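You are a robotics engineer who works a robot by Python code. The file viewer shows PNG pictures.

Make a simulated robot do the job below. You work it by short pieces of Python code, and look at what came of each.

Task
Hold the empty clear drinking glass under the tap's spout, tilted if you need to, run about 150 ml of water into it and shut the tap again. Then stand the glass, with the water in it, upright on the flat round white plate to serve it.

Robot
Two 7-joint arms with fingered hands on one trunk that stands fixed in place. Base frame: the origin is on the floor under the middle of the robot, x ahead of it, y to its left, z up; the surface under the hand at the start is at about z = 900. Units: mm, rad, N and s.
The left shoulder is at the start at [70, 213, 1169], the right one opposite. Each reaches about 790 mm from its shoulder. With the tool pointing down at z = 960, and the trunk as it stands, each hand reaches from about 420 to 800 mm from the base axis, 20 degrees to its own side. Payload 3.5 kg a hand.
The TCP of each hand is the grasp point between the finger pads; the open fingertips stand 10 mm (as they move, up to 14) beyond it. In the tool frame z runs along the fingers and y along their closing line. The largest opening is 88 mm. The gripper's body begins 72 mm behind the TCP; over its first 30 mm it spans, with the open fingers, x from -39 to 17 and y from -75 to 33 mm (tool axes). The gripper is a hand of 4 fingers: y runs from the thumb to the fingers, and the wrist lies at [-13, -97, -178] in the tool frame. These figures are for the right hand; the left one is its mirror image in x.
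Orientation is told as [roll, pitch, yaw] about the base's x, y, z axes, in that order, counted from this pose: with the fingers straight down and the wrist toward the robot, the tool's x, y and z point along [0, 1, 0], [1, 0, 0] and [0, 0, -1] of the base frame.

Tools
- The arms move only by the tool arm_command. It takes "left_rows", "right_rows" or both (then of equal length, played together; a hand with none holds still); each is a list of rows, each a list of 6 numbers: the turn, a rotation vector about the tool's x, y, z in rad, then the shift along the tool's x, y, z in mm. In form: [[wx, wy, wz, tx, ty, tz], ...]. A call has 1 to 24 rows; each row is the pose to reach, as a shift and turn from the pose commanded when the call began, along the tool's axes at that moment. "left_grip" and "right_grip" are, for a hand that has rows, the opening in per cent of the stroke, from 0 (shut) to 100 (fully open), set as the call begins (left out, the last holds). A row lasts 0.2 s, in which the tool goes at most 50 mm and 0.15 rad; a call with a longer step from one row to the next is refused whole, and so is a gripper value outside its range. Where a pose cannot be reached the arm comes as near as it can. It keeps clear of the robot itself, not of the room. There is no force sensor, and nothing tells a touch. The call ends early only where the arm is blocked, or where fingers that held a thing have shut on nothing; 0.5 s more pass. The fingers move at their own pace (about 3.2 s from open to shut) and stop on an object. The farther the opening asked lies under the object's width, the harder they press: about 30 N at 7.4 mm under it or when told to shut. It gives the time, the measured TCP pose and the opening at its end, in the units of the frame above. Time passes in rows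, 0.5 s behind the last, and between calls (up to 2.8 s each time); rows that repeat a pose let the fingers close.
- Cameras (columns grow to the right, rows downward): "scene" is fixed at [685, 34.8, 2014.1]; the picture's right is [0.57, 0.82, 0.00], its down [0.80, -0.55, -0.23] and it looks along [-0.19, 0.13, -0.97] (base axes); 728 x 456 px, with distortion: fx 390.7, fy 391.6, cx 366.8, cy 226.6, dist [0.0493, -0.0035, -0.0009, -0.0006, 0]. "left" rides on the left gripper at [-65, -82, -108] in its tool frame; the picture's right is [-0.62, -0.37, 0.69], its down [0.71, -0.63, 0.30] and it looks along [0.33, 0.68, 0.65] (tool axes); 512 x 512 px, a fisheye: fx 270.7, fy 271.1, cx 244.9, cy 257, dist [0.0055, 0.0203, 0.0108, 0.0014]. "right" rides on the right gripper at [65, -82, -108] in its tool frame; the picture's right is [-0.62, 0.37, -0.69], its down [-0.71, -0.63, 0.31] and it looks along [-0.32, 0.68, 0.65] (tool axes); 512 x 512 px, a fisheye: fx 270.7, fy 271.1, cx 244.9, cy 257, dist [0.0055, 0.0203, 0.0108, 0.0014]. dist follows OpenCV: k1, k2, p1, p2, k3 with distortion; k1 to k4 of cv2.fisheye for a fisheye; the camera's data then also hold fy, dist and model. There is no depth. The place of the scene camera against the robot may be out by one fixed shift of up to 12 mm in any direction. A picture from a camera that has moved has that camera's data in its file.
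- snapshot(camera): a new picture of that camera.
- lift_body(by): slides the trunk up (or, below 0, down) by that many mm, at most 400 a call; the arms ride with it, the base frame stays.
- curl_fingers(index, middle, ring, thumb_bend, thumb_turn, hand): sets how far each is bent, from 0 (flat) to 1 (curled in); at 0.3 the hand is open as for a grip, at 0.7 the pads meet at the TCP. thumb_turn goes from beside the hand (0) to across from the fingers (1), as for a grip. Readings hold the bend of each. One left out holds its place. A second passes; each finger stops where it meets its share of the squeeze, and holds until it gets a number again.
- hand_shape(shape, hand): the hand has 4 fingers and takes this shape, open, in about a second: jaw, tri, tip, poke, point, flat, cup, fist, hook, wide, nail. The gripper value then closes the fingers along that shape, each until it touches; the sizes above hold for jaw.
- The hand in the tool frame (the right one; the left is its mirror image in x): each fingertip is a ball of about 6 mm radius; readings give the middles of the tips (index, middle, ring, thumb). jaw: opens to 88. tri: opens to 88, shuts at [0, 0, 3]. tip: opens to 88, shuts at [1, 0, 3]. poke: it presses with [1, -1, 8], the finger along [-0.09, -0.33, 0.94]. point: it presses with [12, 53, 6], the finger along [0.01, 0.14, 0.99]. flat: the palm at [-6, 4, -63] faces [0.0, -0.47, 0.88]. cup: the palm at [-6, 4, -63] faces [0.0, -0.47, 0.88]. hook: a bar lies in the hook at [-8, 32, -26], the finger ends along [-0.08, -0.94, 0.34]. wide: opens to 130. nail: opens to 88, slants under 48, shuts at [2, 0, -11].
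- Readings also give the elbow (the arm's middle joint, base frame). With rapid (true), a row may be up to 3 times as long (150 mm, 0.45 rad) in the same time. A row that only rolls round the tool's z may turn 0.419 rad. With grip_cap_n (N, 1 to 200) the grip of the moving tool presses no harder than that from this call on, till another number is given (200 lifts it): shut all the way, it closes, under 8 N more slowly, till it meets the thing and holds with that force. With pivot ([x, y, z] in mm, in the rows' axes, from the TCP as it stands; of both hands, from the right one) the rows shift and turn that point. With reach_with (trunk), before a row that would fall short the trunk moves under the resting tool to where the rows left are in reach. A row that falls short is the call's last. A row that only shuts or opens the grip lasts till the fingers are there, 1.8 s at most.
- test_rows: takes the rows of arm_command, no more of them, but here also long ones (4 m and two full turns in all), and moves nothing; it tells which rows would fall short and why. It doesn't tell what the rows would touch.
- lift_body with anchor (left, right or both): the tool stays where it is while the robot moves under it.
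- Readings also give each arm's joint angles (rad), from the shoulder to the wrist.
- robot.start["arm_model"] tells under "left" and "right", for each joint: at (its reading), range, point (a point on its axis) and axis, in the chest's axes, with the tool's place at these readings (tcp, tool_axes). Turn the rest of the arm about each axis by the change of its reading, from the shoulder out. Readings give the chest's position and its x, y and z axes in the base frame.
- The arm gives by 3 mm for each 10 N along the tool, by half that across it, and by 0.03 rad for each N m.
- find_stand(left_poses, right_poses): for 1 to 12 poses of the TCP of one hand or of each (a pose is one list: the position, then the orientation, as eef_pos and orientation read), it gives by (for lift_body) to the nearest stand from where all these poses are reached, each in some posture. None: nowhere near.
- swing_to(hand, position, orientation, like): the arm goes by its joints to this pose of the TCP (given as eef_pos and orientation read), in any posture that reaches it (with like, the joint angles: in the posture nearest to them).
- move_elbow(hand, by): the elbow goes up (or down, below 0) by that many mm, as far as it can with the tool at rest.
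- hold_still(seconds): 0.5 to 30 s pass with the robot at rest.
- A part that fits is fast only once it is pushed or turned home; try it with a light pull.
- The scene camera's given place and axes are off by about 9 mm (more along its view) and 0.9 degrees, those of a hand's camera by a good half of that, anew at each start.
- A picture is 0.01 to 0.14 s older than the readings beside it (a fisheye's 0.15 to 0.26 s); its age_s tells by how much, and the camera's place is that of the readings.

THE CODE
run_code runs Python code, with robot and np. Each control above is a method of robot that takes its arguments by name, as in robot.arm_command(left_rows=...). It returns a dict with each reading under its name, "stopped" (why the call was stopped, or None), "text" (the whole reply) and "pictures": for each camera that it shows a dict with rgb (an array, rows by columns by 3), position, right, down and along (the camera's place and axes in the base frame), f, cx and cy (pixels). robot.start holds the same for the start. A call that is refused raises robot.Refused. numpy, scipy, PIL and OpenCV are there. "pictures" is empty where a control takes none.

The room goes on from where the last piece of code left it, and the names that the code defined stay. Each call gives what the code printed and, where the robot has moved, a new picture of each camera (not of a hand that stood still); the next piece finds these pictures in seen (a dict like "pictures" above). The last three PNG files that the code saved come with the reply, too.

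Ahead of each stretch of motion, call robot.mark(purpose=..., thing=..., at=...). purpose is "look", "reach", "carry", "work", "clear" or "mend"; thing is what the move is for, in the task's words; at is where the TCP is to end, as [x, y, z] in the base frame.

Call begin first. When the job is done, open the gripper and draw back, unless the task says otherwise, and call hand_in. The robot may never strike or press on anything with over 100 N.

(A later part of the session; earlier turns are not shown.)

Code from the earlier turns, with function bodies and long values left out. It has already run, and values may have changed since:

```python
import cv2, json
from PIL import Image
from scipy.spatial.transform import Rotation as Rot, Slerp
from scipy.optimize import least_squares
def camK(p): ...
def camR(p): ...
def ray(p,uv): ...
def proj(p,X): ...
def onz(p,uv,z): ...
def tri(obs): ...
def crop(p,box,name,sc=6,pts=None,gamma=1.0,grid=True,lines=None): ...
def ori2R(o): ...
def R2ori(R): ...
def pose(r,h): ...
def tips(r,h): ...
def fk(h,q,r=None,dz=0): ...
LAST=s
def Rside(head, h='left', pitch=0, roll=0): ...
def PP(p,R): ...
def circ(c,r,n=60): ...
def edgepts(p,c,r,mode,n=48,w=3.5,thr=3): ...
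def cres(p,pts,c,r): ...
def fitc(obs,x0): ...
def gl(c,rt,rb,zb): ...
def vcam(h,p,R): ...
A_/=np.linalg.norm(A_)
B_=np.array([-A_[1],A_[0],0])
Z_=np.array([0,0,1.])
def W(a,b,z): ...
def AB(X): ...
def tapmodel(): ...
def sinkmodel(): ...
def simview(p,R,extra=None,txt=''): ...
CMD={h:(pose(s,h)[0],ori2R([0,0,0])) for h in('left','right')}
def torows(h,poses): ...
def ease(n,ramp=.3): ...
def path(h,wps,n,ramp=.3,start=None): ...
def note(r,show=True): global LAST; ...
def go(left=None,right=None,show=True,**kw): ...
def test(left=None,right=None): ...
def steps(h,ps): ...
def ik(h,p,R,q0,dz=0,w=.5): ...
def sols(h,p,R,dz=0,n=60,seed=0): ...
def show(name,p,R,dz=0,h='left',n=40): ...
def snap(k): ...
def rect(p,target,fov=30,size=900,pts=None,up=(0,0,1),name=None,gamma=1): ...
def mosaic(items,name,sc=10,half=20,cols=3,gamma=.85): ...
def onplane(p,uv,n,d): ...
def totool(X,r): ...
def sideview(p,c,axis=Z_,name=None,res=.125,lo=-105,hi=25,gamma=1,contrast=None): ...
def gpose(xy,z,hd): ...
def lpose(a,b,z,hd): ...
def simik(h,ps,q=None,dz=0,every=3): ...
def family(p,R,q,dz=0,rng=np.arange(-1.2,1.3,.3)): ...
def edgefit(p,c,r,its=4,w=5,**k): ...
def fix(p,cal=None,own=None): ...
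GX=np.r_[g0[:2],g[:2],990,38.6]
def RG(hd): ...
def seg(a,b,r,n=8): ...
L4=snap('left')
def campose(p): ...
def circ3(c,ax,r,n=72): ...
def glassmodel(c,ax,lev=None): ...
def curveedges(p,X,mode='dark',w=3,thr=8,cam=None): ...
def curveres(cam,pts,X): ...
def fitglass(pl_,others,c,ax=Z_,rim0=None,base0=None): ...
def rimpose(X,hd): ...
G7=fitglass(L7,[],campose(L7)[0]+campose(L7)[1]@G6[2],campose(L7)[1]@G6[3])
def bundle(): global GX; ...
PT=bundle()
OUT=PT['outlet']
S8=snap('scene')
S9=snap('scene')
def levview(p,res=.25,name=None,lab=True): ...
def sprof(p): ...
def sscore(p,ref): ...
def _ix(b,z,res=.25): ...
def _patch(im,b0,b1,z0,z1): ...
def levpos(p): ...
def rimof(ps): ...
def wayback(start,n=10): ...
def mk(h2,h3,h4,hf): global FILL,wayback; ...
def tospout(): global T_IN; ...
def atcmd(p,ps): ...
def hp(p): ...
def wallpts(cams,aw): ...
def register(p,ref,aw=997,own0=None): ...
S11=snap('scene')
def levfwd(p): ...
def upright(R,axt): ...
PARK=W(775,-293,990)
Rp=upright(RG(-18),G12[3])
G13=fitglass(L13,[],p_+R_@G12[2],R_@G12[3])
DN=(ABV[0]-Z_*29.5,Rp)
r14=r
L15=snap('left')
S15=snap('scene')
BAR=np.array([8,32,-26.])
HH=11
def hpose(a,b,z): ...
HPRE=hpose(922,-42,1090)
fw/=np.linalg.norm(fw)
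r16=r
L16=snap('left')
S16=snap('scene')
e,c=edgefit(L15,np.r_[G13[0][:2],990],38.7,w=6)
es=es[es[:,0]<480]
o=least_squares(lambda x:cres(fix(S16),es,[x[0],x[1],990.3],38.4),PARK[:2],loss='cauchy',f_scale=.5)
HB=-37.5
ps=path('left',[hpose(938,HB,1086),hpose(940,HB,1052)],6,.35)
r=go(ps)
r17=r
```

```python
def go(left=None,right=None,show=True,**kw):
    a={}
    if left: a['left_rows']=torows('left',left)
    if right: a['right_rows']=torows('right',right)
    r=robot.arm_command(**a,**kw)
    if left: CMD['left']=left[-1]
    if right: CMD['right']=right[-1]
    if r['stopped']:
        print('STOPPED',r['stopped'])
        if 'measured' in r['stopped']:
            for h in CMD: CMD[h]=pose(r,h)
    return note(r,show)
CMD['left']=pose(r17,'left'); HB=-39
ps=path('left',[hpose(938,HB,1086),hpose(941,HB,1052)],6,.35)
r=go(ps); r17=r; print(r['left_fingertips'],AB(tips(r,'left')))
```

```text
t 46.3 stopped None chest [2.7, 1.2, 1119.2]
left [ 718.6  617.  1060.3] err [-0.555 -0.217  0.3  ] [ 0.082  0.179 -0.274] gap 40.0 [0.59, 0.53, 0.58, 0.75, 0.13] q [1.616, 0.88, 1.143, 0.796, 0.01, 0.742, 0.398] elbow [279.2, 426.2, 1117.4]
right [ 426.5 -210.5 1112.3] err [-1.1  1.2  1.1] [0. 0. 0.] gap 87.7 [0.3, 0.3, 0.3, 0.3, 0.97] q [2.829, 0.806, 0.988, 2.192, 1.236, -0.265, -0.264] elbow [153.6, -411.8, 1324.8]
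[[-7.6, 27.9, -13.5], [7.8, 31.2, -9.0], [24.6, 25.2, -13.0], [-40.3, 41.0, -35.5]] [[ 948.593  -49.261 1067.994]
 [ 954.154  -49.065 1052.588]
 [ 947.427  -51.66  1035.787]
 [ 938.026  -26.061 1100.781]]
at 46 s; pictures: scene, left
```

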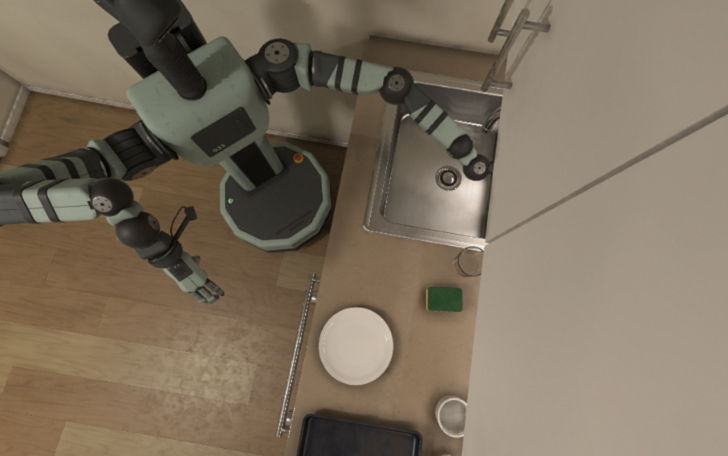

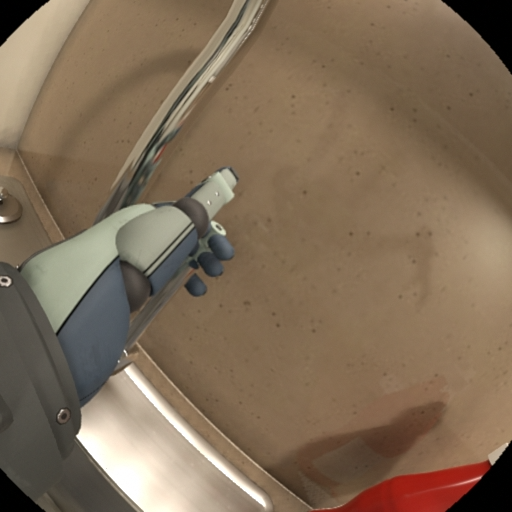

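```python
L17=snap('left'); S17=snap('scene')
GPOS=np.array([754.3,349.0,990.3])
def RG(hd): return Rside(hd,pitch=12,roll=8)
GC=np.array([0,3.,-7]); G2=gpose(GPOS,957,-18); fw=np.array([np.cos(np.radians(-18)),np.sin(np.radians(-18)),0])
PG2=(G2[0]-fw*62+Z_*12,G2[1])
def toglass(a):
    st=hpose(a,HB,1052); up=hpose(a+4,HB-1,1092)
    return [st,st,hpose(a+4,HB,1068),up]+path('left',[(PG2[0]+A_*45+B_*75+Z_*95,Rside(-6,pitch=6,roll=4)),PG2],8,.2,start=up)
FILL=rimpose([OUT[0],OUT[1],1062],12)
CARRY=path('left',[(G2[0]+Z_*30+B_*8,G2[1]),rimpose(W(725,-180,1050),-8),rimpose(W(682,-45,1060),4),rimpose(W(696,10,1062),8),FILL],12,.2,start=G2)
tg=toglass(922)
def mx(W_): return max(np.linalg.norm(a[0]-b[0]) for a,b in zip(W_,W_[1:])),max(Rot.from_matrix(a[1].T@b[1]).magnitude() for a,b in zip(W_,W_[1:]))
print(mx(tg),mx([G2]+CARRY))
hooktips=np.array(r17['left_fingertips'])
for p,R in tg: X=p+np.r_[hooktips,[[39,10,-70],[24,54,-35]]]@R.T; print(AB(X[2]).round(),AB(X[4]).round(),'to glass',np.linalg.norm(X[:,:2]-GPOS[:2],axis=1).min().round())
print(test(tg+[G2]+CARRY[1:])); q=simik('left',tg+[G2]); simik('left',CARRY,q)
zs=np.arange(1082,995,-3.); suv=proj(fix(S9),[[OUT[0],OUT[1],z] for z in zs]); so=np.arange(-6,6.1,.5)
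SREF=np.mean([sprof(snap('scene')) for i in range(3)],0); print(sscore(S17,SREF),sscore(S11,SREF),sscore(S9,SREF),sscore(S8,SREF))
def glassthere(p):
    es=edgepts(p,GPOS,38.5,'dark',n=48,thr=5,w=3); es=es[es[:,0]<480] if len(es) else es
    if len(es)<8: return len(es),99
    o=least_squares(lambda x:cres(fix(p),es,[x[0],x[1],990.3],38.4),GPOS[:2],loss='cauchy',f_scale=.5); return int((np.abs(o.fun)<.7).sum()),float(np.linalg.norm(o.x-GPOS[:2]))
print(glassthere(S17),glassthere(S15),glassthere(S11))
crop(S17,(440,105,510,195),'a.png',9,pts=suv,gamma=.8); crop(L17,(110,200,250,380),'b.png',5,gamma=.8);
```

```text
(np.float64(46.74602542652445), 0.09073193694952723) (np.float64(47.77338528134459), 0.07424739618350103)
[ 929.  -52. 1035.] [ 873.  -32. 1021.] to glass 278.0
[ 929.  -52. 1035.] [ 873.  -32. 1021.] to glass 278.0
[ 933.  -52. 1051.] [ 877.  -32. 1037.] to glass 279.0
[ 933.  -53. 1075.] [ 877.  -33. 1061.] to glass 278.0
[ 918.  -60. 1075.] [ 863.  -39. 1061.] to glass 268.0
[ 881.  -82. 1071.] [ 828.  -56. 1058.] to glass 235.0
[ 845. -107. 1061.] [ 794.  -76. 1049.] to glass 199.0
[ 816. -132. 1047.] [ 768.  -96. 1037.] to glass 165.0
[ 794. -157. 1028.] [ 748. -118. 1020.] to glass 135.0
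[ 778. -184.  997.] [ 736. -141.  991.] to glass 105.0
[ 770. -208.  963.] [ 731. -162.  958.] to glass 79.0
[ 768. -217.  949.] [ 730. -170.  945.] to glass 70.0
every row is in reach
left fingertips at the last pose, as now bent (base frame): [[494.0, 565.0, 1044.0], [495.0, 570.0, 1029.0], [488.0, 566.0, 1014.0], [479.0, 570.0, 1083.0]]
2 [ 709.  607. 1076.] [1.67 0.93 1.15 0.92 0.03 0.81 0.37] 0.0 elbow [ 497.  113. 1127.] j5 [ 676.  -13. 1082.] j6 [ 728.  -59. 1063.]
5 [ 692.  547. 1095.] [1.8  1.06 1.12 1.29 0.05 0.93 0.27] 0.0 elbow [ 491.  154. 1144.] j5 [ 637.  -11. 1104.] j6 [ 677.  -68. 1086.]
8 [ 680.  427. 1049.] [ 1.82  1.08  0.99  1.61 -0.11  0.99  0.12] 0.0 elbow [ 490.  162. 1144.] j5 [ 579.  -29. 1069.] j6 [ 599.  -96. 1051.]
11 [701. 363. 967.] [ 1.69  0.91  0.85  1.5  -0.34  0.9   0.06] 0.0 elbow [ 497.  111. 1124.] j5 [572. -59. 999.] j6 [ 586. -127.  979.]
12 [760. 344. 955.] [ 1.57  0.7   0.96  1.16 -0.2   0.8   0.18] 0.0 elbow [ 492.   49. 1102.] j5 [ 592. -118.  992.] j6 [ 614. -182.  967.]
2 [ 724.  361. 1003.] [ 1.71  0.88  0.98  1.44 -0.14  0.9   0.12] 0.0 elbow [ 497.  100. 1133.] j5 [ 579.  -85. 1038.] j6 [ 596. -151. 1014.]
5 [ 597.  403. 1023.] [ 1.98  1.19  0.72  1.99 -0.34  1.29 -0.11] 0.0 elbow [ 479.  197. 1150.] j5 [ 514.    3. 1045.] j6 [ 518.  -68. 1034.]
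8 [ 497.  475. 1030.] [ 2.72  1.09 -0.31  2.23 -0.69  1.41 -0.06] 0.0 elbow [ 445.  230. 1226.] j5 [ 481.   91. 1055.] j6 [ 489.   20. 1041.]
11 [ 512.  541. 1030.] [ 2.86  1.55 -0.14  2.02 -0.63  1.26 -0.52] 0.0 elbow [ 431.  287. 1112.] j5 [ 516.  100. 1024.] j6 [ 543.   35. 1042.]
(np.float64(0.7239295332250278), np.float64(0.3819950208880661)) (np.float64(13.300075341511333), np.float64(11.086709329581618)) (np.float64(13.046540042313302), np.float64(11.081971504893247)) (np.float64(12.830090121412919), np.float64(11.172063070917833))
(27, 1.5607358134389826) (27, 1.6513832811331672) (0, 99)
at 46 s; pictures: scene, a.png, b.png
```

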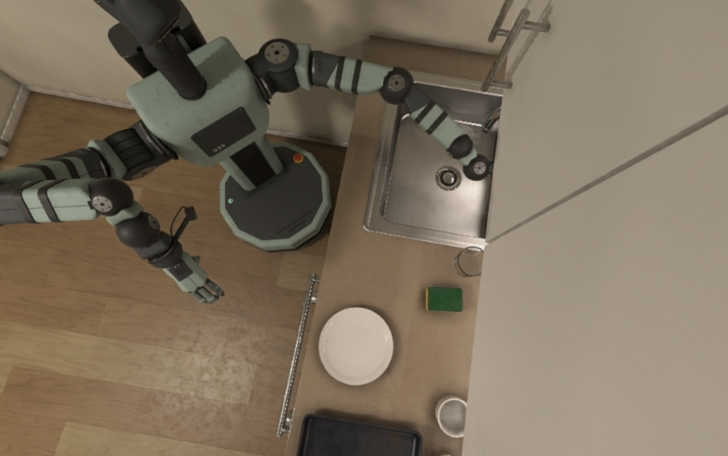

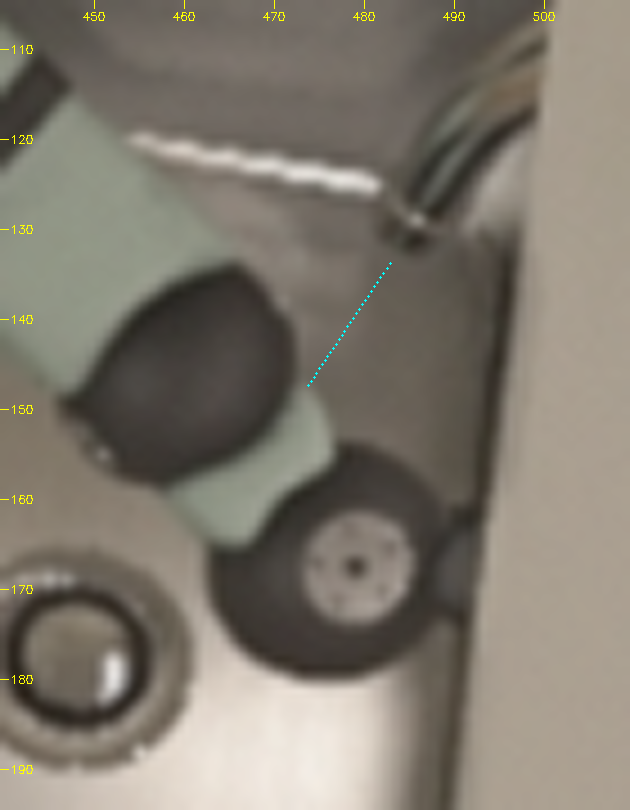

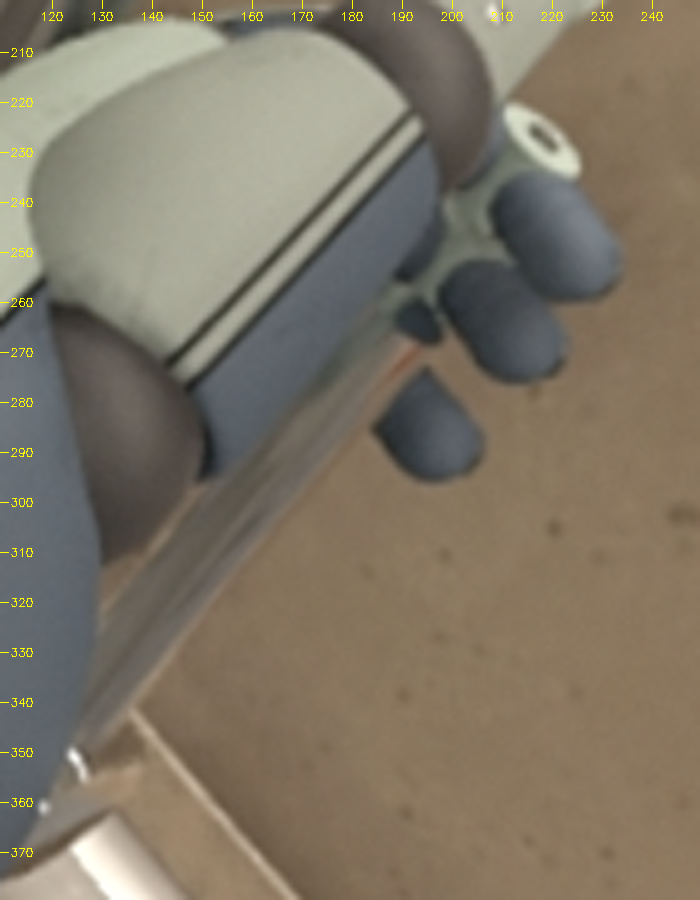

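```python
def toglass(a):
    st=hpose(a,HB,1052); up=hpose(a+6,HB-1,1100)
    return [st,st,hpose(a+5,HB,1074),up]+path('left',[(PG2[0]+A_*45+B_*75+Z_*95,Rside(-6,pitch=6,roll=4)),PG2],8,.2,start=up)
assert mx(toglass(930))[0]<50
zs=np.arange(1086,1029,-2.); suv=proj(fix(S9),[[OUT[0],OUT[1],z] for z in zs]); so=np.arange(-5,5.1,.5)
def sscore(p,ref):
    d=sprof(p)-ref; out=np.abs(so)>=3.5; A=np.c_[np.ones(len(so)),so]
    d=d-(A@np.linalg.lstsq(A[out],d[:,out].T,rcond=None)[0]).T; rms=np.sqrt((d**2).mean(0))
    return rms[np.abs(so)<=3].max(),rms[out].mean()
SREF=np.mean([sprof(p) for p in (S17,snap('scene'),snap('scene'))],0); print('baseline',[np.round(sscore(p,SREF),2) for p in (S17,S16,S11,S9)])
robot.mark(purpose='work',thing="the tap's lever, to open the tap a little",at=[float(v) for v in hpose(925,HB,1052)[0].round()])
PULL=[]; acmd=935.; flowing=False; FILLP=[]; SEQ={}
for k in range(9):
    r=go([hpose(acmd,HB,1052)],show=False)
    Sx=snap('scene'); sc=sscore(Sx,SREF); ta=AB(tips(r,'left'))[2]; PULL.append((r,Sx))
    print(k,r['clock'],acmd,np.round(sc,2),'ring tip',ta.round(1),r['left_fingertips'][2],'lag',AB(pose(r,'left')[0]-CMD['left'][0]).round(1))
    if sc[0]>2.5 and sc[0]>2*sc[1]: flowing=True; break
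    if r['stopped'] or (acmd<=930 and ta[0]>941.5): break
    acmd-=2.5
def fetch():
    robot.mark(purpose='reach',thing='the empty clear drinking glass',at=[float(v) for v in G2[0].round()])
    r=go(toglass(acmd-2),show=False); print('off lever',r['clock'])
    if r['stopped']: return
    r=note(robot.hand_shape(hand='left',shape='wide'),False); SEQ['S']=snap('scene'); n,d=glassthere(SEQ['S']); print('wide',r['clock'],r['left_fingertips'],n,d)
    if n<12 or d>6: return
    r=go(path('left',[G2],3,.3),show=False,left_grip=85); print('round glass',r['clock'],r['left_finger_gap'])
    if r['stopped']: return
    r=go([G2],show=False,left_grip=0); print('shut',r['clock'],r['left_finger_gap'],r['left_fingertips'])
    if r['stopped'] or not 55<r['left_finger_gap']<80: return
    robot.mark(purpose='work',thing="the drinking glass, held under the spout to run 150 ml into it",at=[float(v) for v in FILL[0].round()])
    r=go(CARRY); print(r['left_fingertips']); FILLP.append((r['clock'],snap('left')))
if flowing: fetch()
Image.fromarray(np.hstack([crop(p,(445,115,505,195),None,8) for p in [S17,PULL[-1][1]]+list(SEQ.values())])).save('b.png')
if FILLP: crop(FILLP[0][1],(140,130,350,420),'c.png',4)
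```

```text
baseline [array([0.52, 0.2 ]), array([2.13, 0.47]), array([1.55, 0.49]), array([1.47, 0.48])]
0 46.8 935.0 [0.9  0.35] ring tip [ 943.   -51.1 1035.7] [24.6, 25.2, -13.0] lag [1.1 0.8 0.3]
1 47.4 932.5 [1.07 0.42] ring tip [ 937.7  -50.4 1036.3] [24.6, 25.2, -13.0] lag [-1.7  1.5  0.8]
2 48.3 930.0 [1.13 0.39] ring tip [ 937.6  -50.8 1036.9] [23.8, 26.9, -12.9] lag [-0.4 -0.2  0.7]
3 49.0 927.5 [1.15 0.41] ring tip [ 937.5  -50.5 1037.2] [23.4, 27.0, -12.7] lag [1.7 0.1 0.5]
4 49.7 925.0 [5.97 0.52] ring tip [ 935.3  -51.  1037. ] [23.3, 26.8, -12.6] lag [ 2.1 -0.1  0.2]
off lever 53.4
wide 54.5 [[-5.2, 68.0, -10.9], [8.7, 68.8, -10.9], [23.2, 67.1, -12.2], [-6.0, -65.8, -9.3]] 27 1.5797463092838695
round glass 57.1 113.5
shut 59.7 74.5 [[-4.1, 44.8, 3.4], [9.6, 38.9, 3.1], [23.1, 37.7, 0.2], [-0.2, -42.3, 3.5]]
t 63.6 stopped None chest [2.4, 1.4, 1119.6]
left [ 511.3  542.4 1030.8] err [-0.506  1.258  0.646] [ 0.257  0.009 -0.35 ] gap 81.8 [0.33, 0.42, 0.43, 0.34, 0.98] q [2.899, 1.616, -0.161, 2.032, -0.75, 1.241, -0.686] elbow [96.6, 505.7, 1095.3]
right [ 428.5 -210.4 1111.7] err [0.9 1.3 0.5] [0. 0. 0.] gap 87.7 [0.3, 0.3, 0.3, 0.3, 0.97] q [2.827, 0.805, 0.986, 2.189, 1.236, -0.264, -0.265] elbow [152.8, -409.7, 1325.5]
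[[-4.2, 46.5, 3.1], [9.0, 36.2, 4.2], [23.6, 34.8, 0.7], [-0.7, -44.3, 1.8]]
at 64 s; pictures: scene, left, b.png, c.png
```

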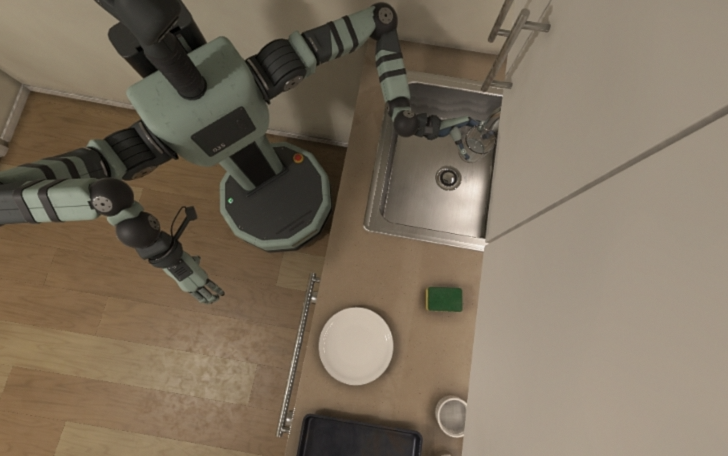

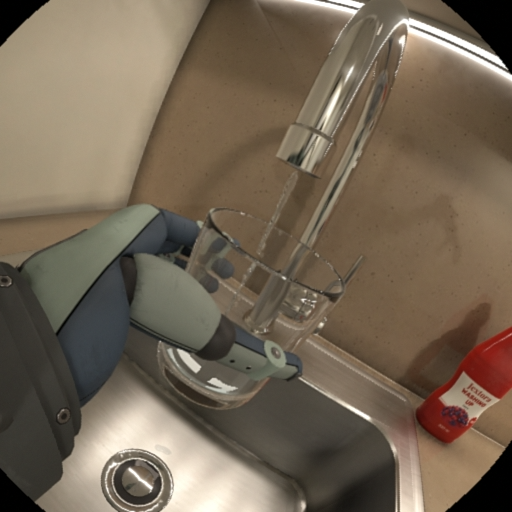

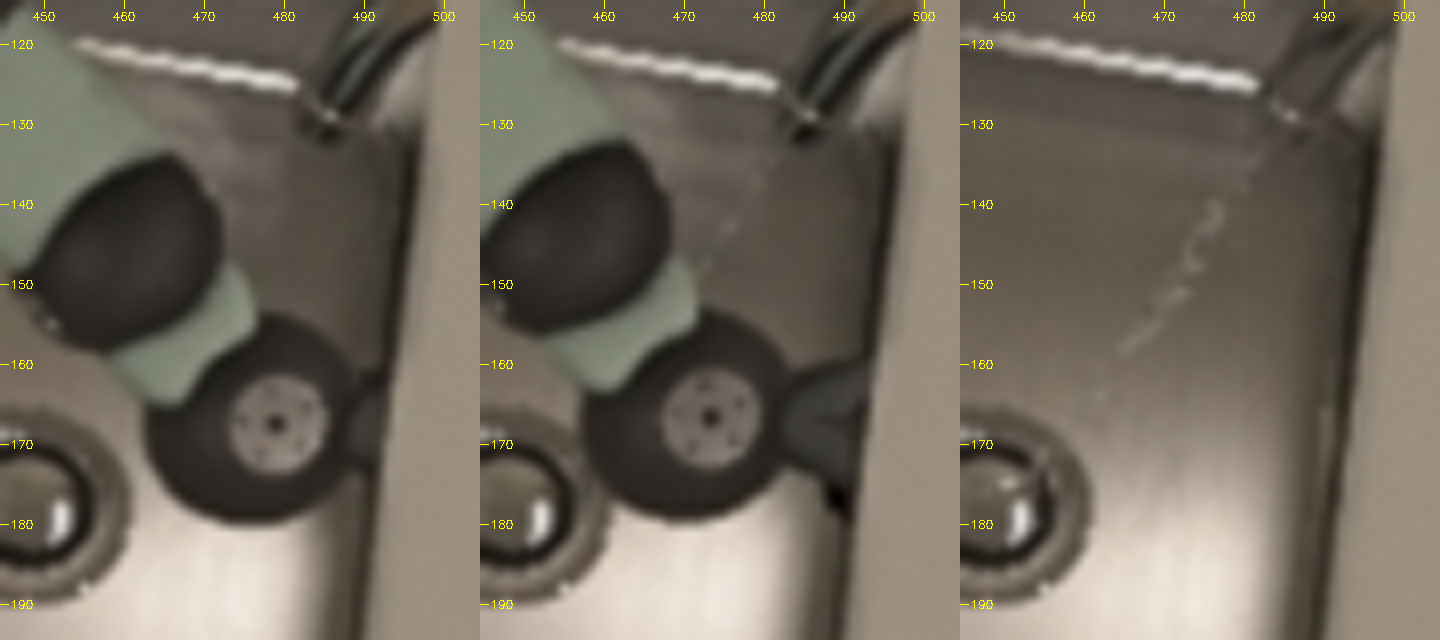

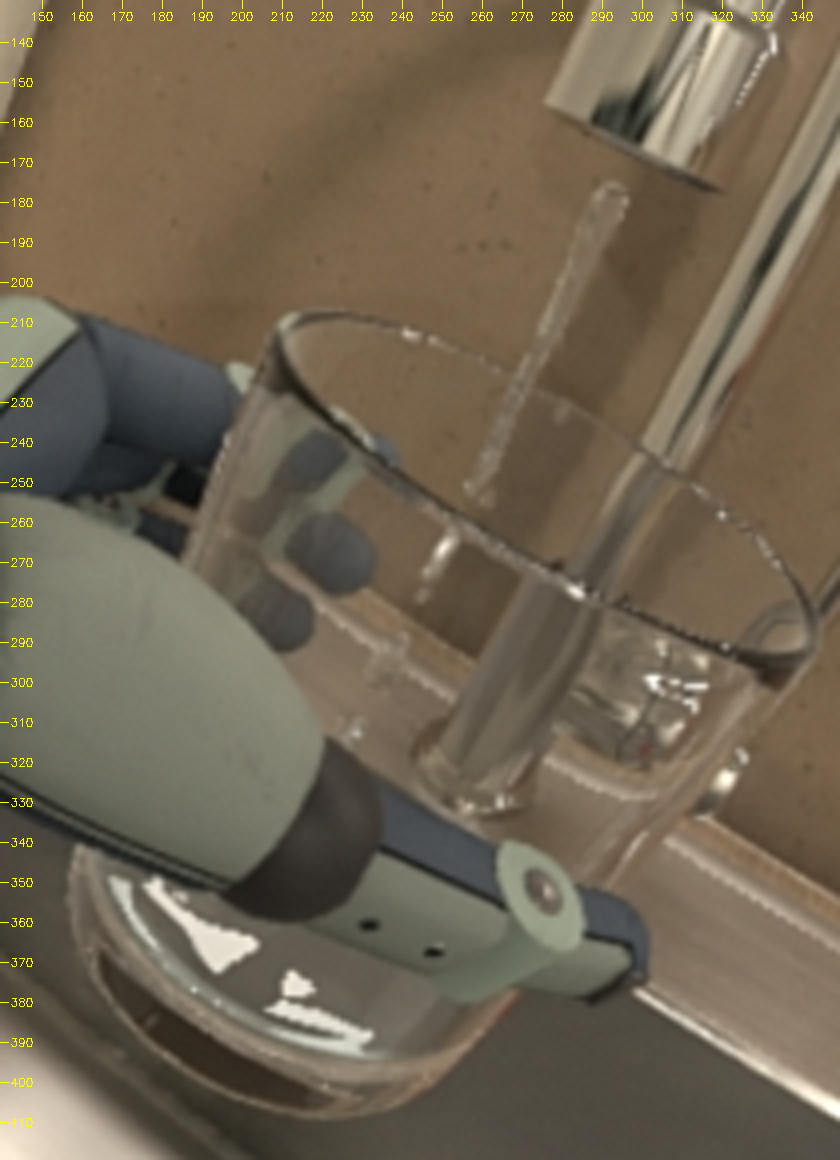

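```python
r=note(robot.hold_still(seconds=0.5),False); Lf=snap('left'); FILLP.append((r['clock'],Lf)); print(r['clock'],r['left_fingertips'],Lf['age_s'])
p_,R_=campose(Lf)
GF=fitglass(Lf,[],p_+R_@G7[2],R_@G7[3],rim0=[(209,214),(218,208),(243,213),(300,243),(332,271),(343,288),(330,294),(284,277),(240,249),(215,227)],base0=[(166,382),(185,399),(200,405),(220,409),(240,406)])
def levring(G,h):
    c=G[0]-(80-h)*G[1]; return circ3(c,Z_,33+.056*h,90)
def showlev(items,G,levs,name='a.png'):
    X=np.concatenate([levring(G,h) for h in levs]); uv=proj(fix(Lf),X)
    Image.fromarray(np.hstack([crop(p,(145,250,325,420),None,5,pts=uv if o else None) for p,o in items])).save(name)
showlev([(Lf,0),(Lf,1)],GF,(0,10,20))
showlev([(FILLP[0][1],0),(FILLP[0][1],1)],GF,(0,41),'b.png')
```

```text
67.6 [[-3.9, 44.3, 3.3], [9.0, 36.2, 4.2], [23.6, 34.8, 0.7], [1.5, -45.9, 2.1]] 0.238
rim [ 511.636  541.78  1064.771] tilt deg [ 3.395 -1.231] in tool [-33.374   2.743  -7.291] [-0.982  0.109 -0.153] res 0.3263008740252574 [40, 15]
at 68 s; pictures: scene, a.png, b.png
```

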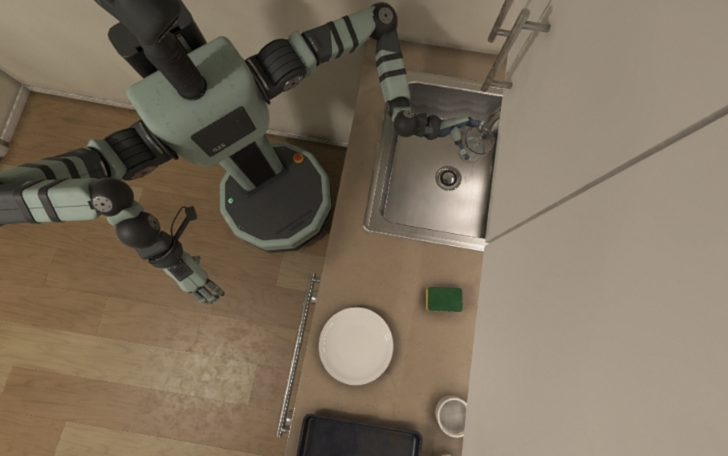

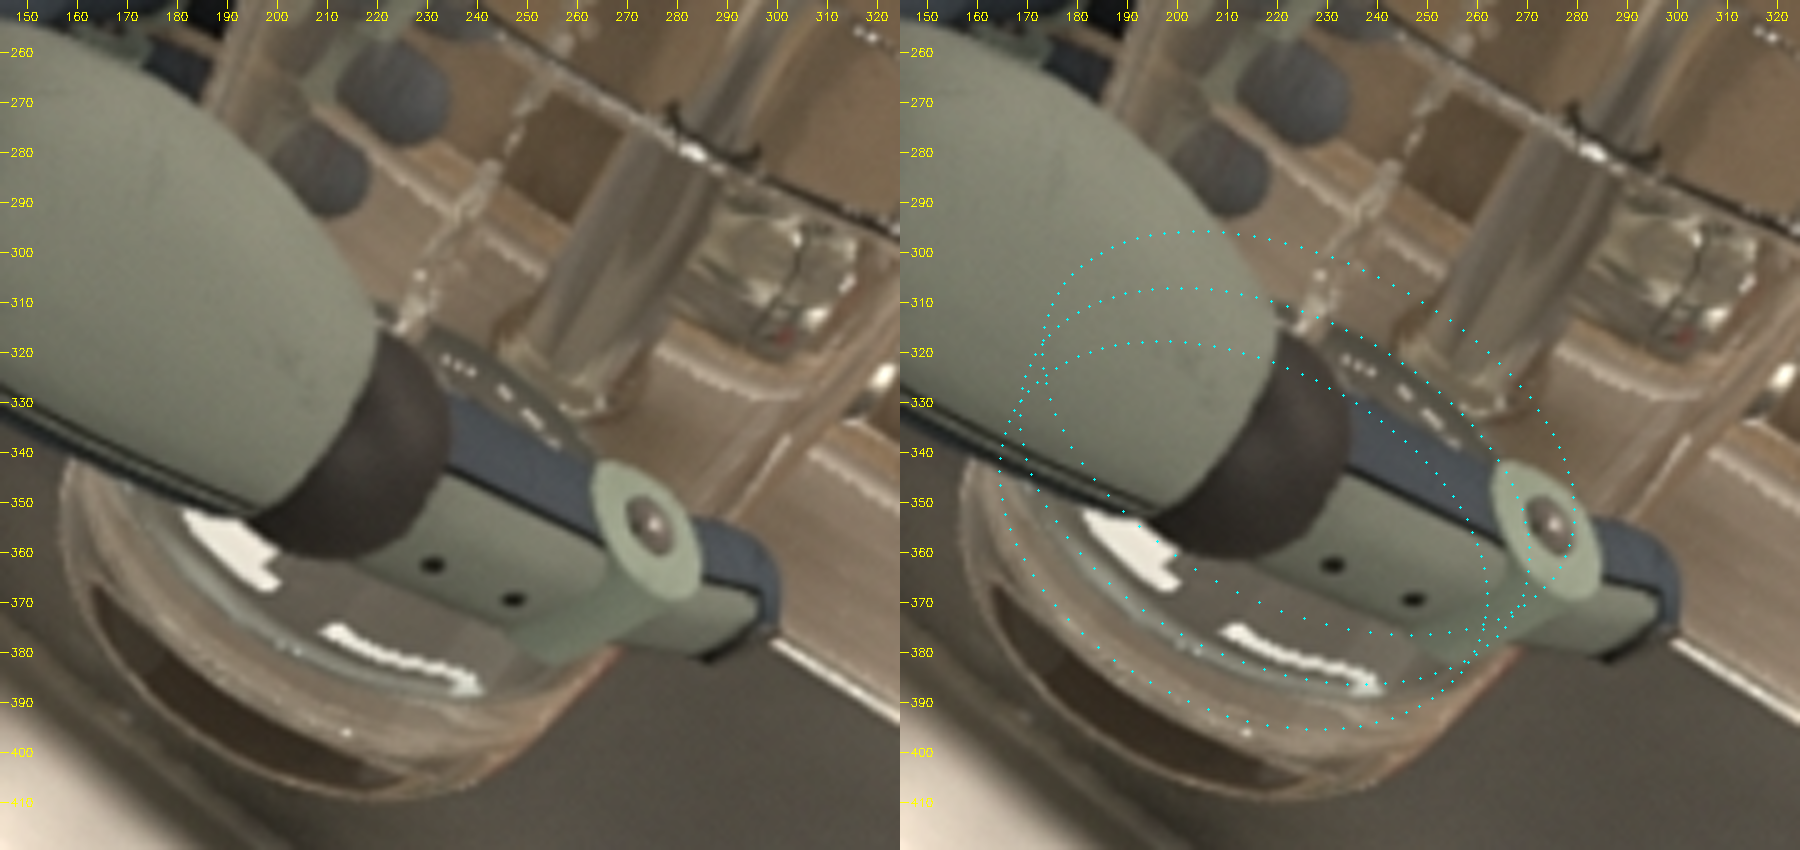

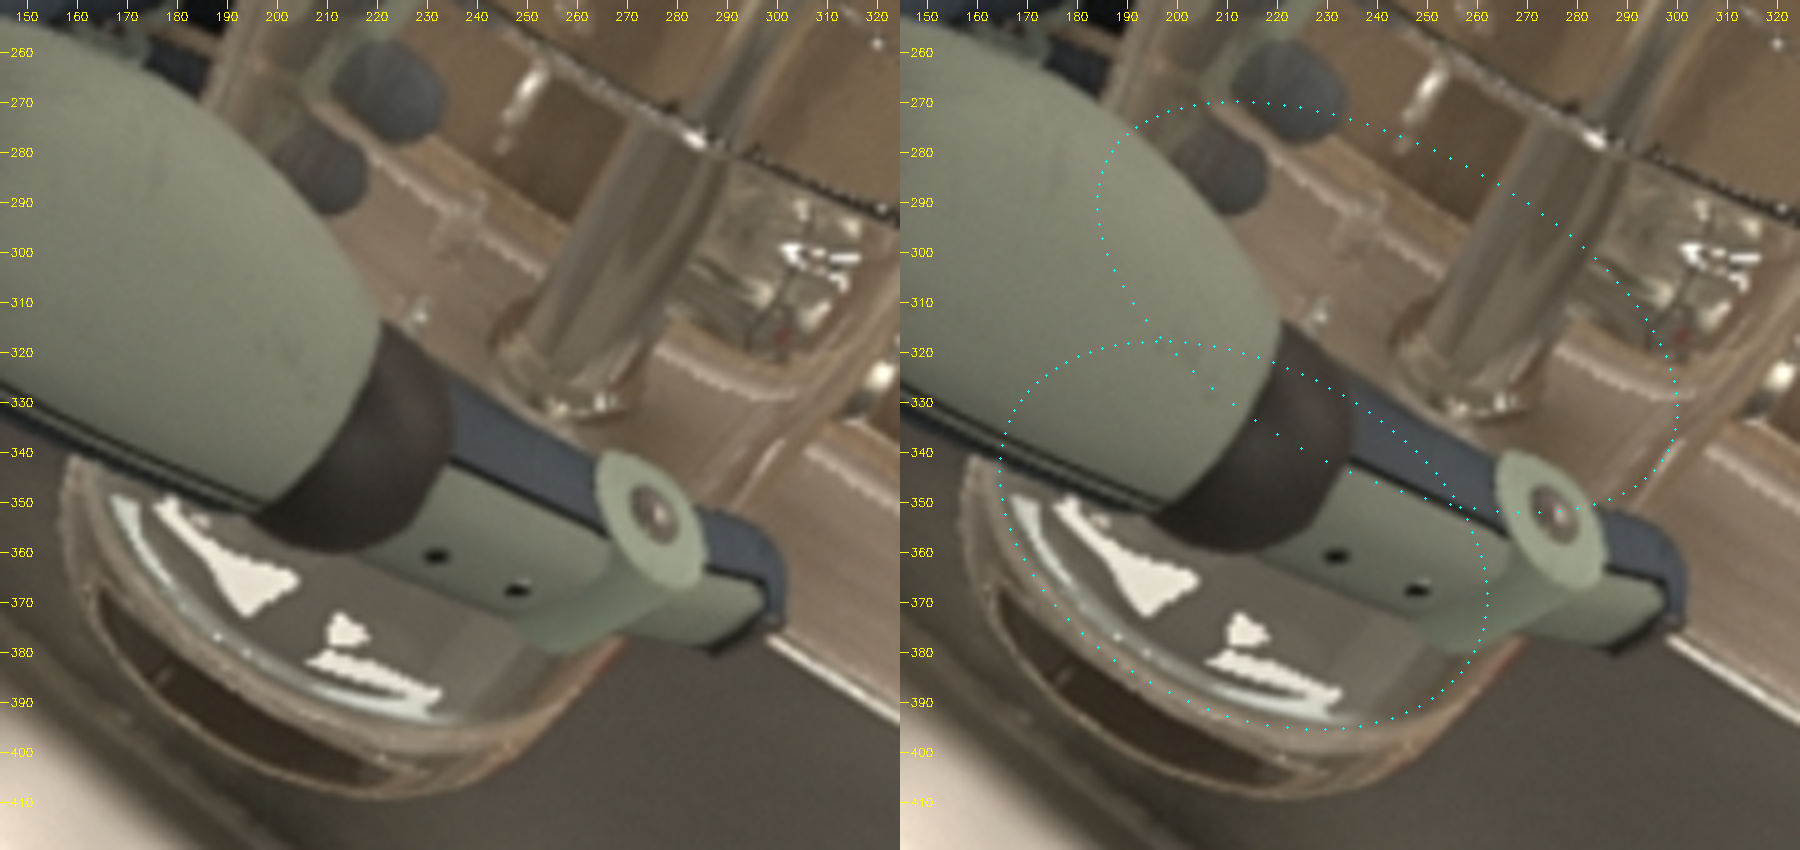

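```python
HS=12
def spose(a,b,z): R=RG(HS); return W(a,b,z)-R@np.array(LAST['left_fingertips'][0]),R
def toshut():
    pre=spose(903,-44.5,1048); a,b,z=AB(rimof(pre))
    return path('left',[rimpose(W(698,8,1062),9),rimpose(W(686,-42,1063),6),rimpose(W(740,b-6,1066),8),pre],12,.25,start=FILL)[:-1]+[spose(a,-44.5,1048) for a in(912,919,923,925,925)]
ps=toshut(); print(mx([FILL]+ps))
hand2=np.r_[seg([-4,44,3],[-5,40,-30],7),seg([9,43,-7],[9,46,-29],7),seg([9,46,-29],[9,24,-64],7),seg([0,22,-62],[13,-45,-115],20),seg([13,-45,-115],[13,-97,-178],35)]
print([int((np.linalg.norm((p+hand2[:,:3]@R.T)[:,:2]-OUT[:2],axis=1)-hand2[:,3]).min()) for p,R in ps])
print([AB(p+R@GF[2]).round() for p,R in ps[-4:]])
def vol(h): r1=33+.056*h; return np.pi*h*(33**2+33*r1+r1**2)/3e3
print(test(ps)[:200])
r=note(robot.hold_still(seconds=0.5),False); Lf=snap('left'); FILLP.append((r['clock'],Lf)); print(r['clock'],r['left_fingertips'])
p_,R_=campose(Lf); GF=fitglass(Lf,[],p_+R_@GF[2],R_@GF[3])
showlev([(Lf,0),(Lf,1)],GF,(15,20,25))
```

```text
(np.float64(37.29813755724188), 0.040741472287798335)
[26, 16, 9, 30, 36, 37, 40, 43, 49, 43, 37, 37, 37, 38, 38, 38]
[array([ 889.,  -79., 1073.]), array([ 893.,  -79., 1073.]), array([ 895.,  -79., 1073.]), array([ 895.,  -79., 1073.])]
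every row is in reach
left fingertips at the last pose, as now bent (base frame): [[680.0, 629.0, 1050.0], [678.0, 622.0, 1034.0], [672.0, 622.0, 1021.0], [693.0, 541.0, 1031.0]]
71.7 [[-5.0, 45.0, 4.4], [10.7, 35.8, 4.5], [23.6, 34.8, 0.7], [1.5, -45.9, 2.1]]
rim [ 512.185  542.12  1064.745] tilt deg [ 4.154 -0.922] in tool [-33.432   2.981  -6.699] [-0.984  0.111 -0.139] res 0.4105735859849029 [36, 15]
at 72 s; pictures: scene, a.png
```

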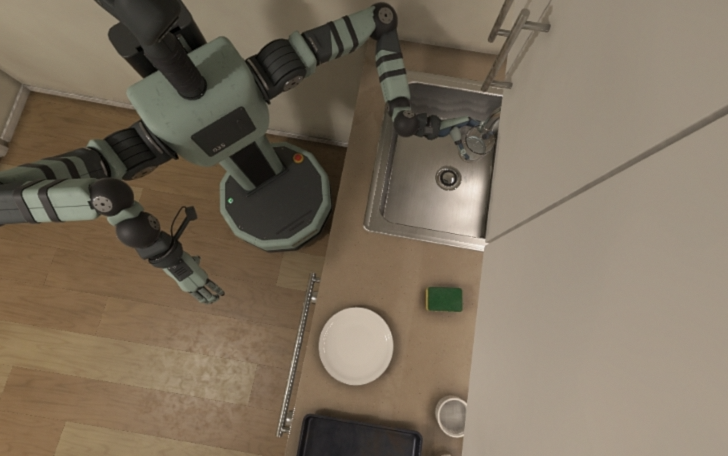

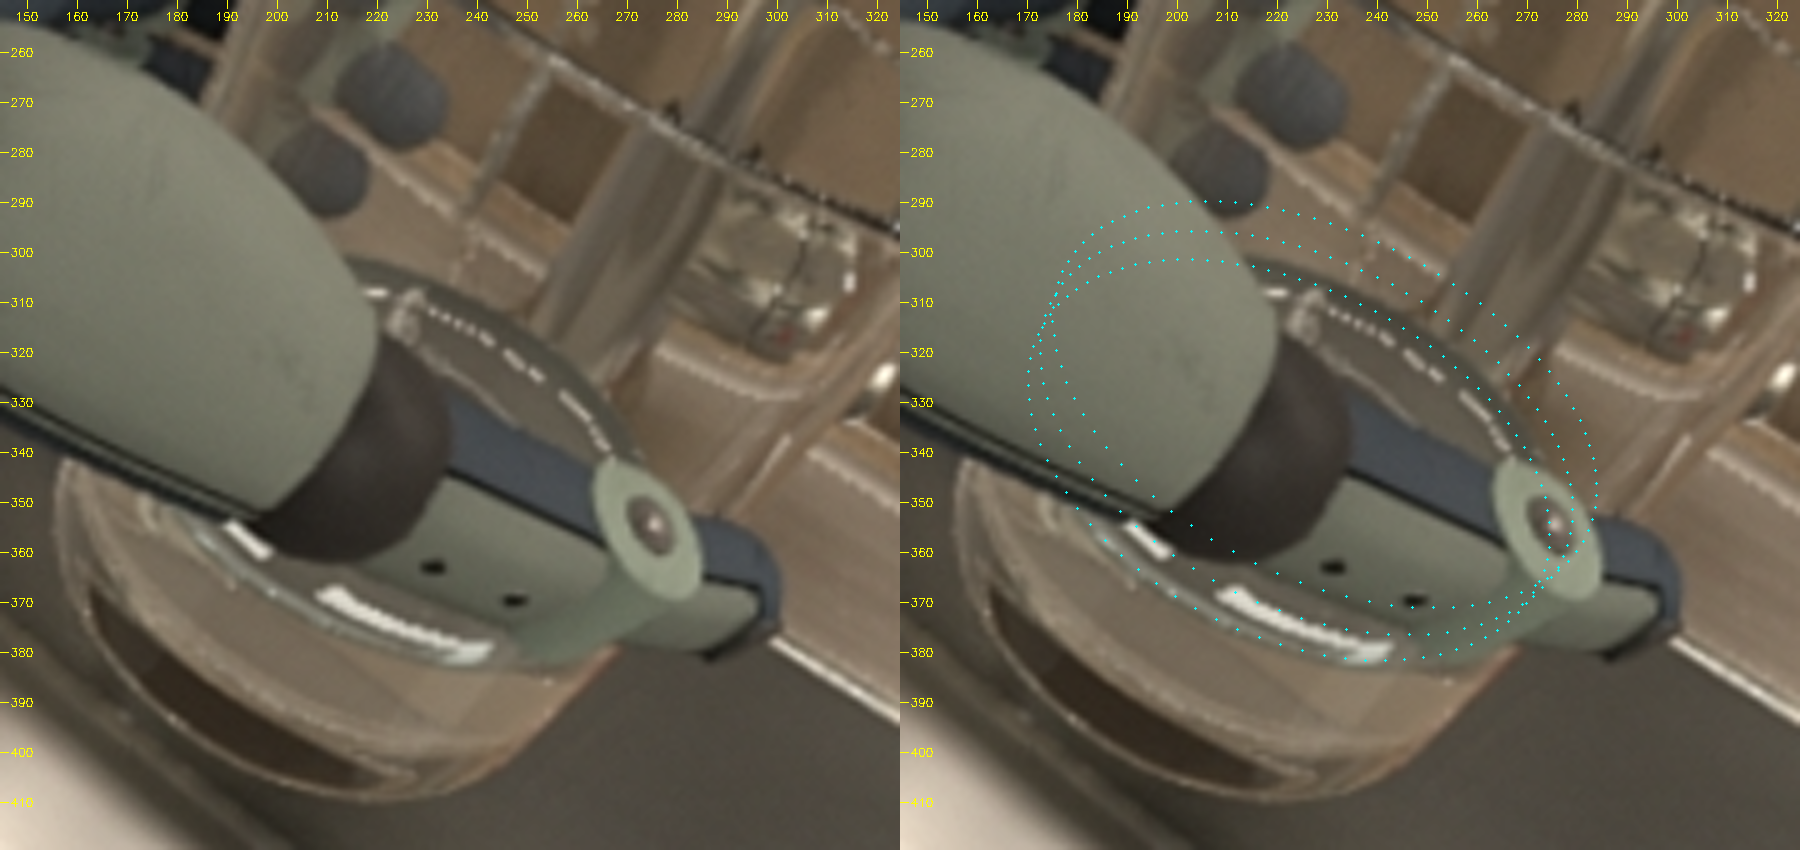

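```python
r=note(robot.hold_still(seconds=3.5),False); Lf=snap('left'); FILLP.append((r['clock'],Lf)); print(r['clock'],r['left_fingertips'])
p_,R_=campose(Lf); GF=fitglass(Lf,[],p_+R_@GF[2],R_@GF[3])
showlev([(Lf,0),(Lf,1)],GF,(25,30,35)); print([round(vol(h),1) for h in(8.6,16.1,25,28,30,41)])
```

```text
78.7 [[-4.1, 44.5, 3.6], [10.7, 35.8, 4.5], [23.6, 34.8, 0.7], [1.5, -45.9, 2.1]]
rim [ 511.903  542.002 1064.723] tilt deg [ 3.828 -0.985] in tool [-33.455   2.926  -7.009] [-0.983  0.111 -0.144] res 0.3438622211749306 [36, 16]
[29.9, 56.6, 89.2, 100.4, 107.9, 150.3]
at 79 s; pictures: scene, a.png
```

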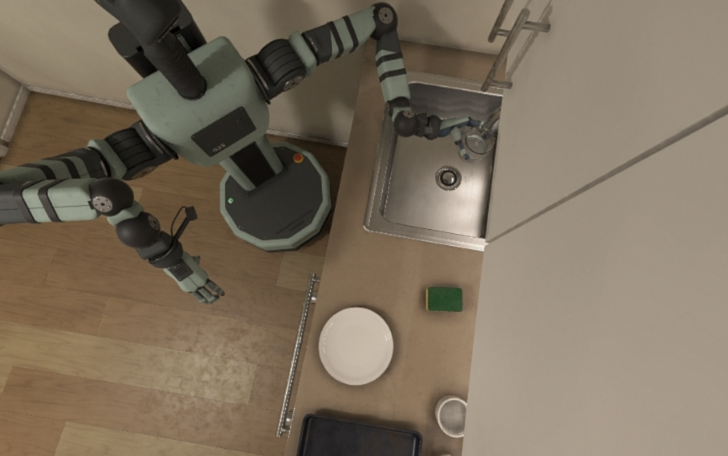

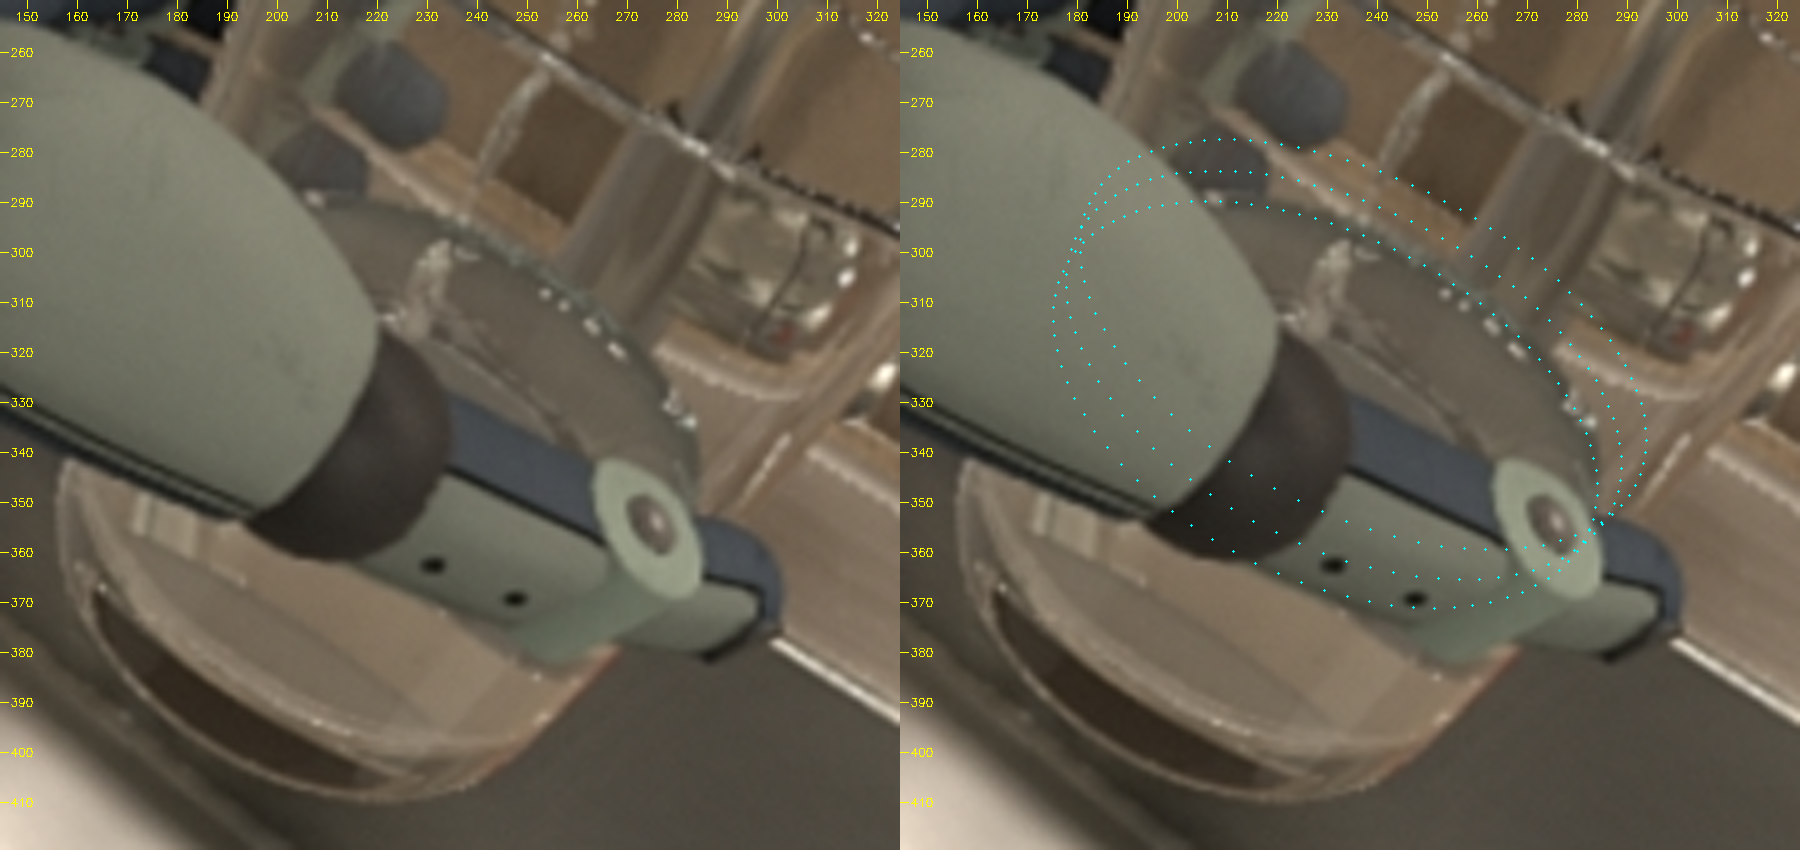

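```python
r=note(robot.hold_still(seconds=1.0),False); Lf=snap('left'); FILLP.append((r['clock'],Lf)); print(r['clock'],r['left_fingertips'])
# unwrap the far wall: columns = angle, rows = level
cam=fix(Lf); d=GF[0]-cam['position']; a0=np.arctan2(d[1],d[0])
def unwrap(p,G,angs):
    hh,aa=np.meshgrid(np.arange(50,-5,-.1),np.radians(angs),indexing='ij')
    X=G[0]-(80-hh)[...,None]*G[1]+(33+.056*hh)[...,None]*np.stack([np.cos(a0+aa),np.sin(a0+aa),0*aa],-1)
    uv=proj(cam,X.reshape(-1,3)).reshape(*hh.shape,2).astype(np.float32); im=cv2.remap(p['rgb'],uv[...,0],uv[...,1],cv2.INTER_CUBIC)
    for h in range(0,50,5): y=int((50-h)*10); cv2.line(im,(0,y),(10,y),(255,255,0)); cv2.putText(im,str(h),(12,y+4),0,.4,(255,255,0)); im[y,40::12]=(0,255,255)
    return im
Image.fromarray(np.vstack([np.hstack([unwrap(p,GF,an) for t,p in FILLP]) for an in(np.arange(15,-105,-.4),np.arange(120,240,.4))])).save('a.png'); print([t for t,p in FILLP])
```

```text
83.2 [[-4.1, 44.5, 3.6], [10.3, 36.0, 5.1], [25.4, 33.7, 0.8], [1.5, -45.9, 2.1]]
[63.6, 67.6, 71.7, 78.7, 83.2]
at 84 s; pictures: scene, a.png
```

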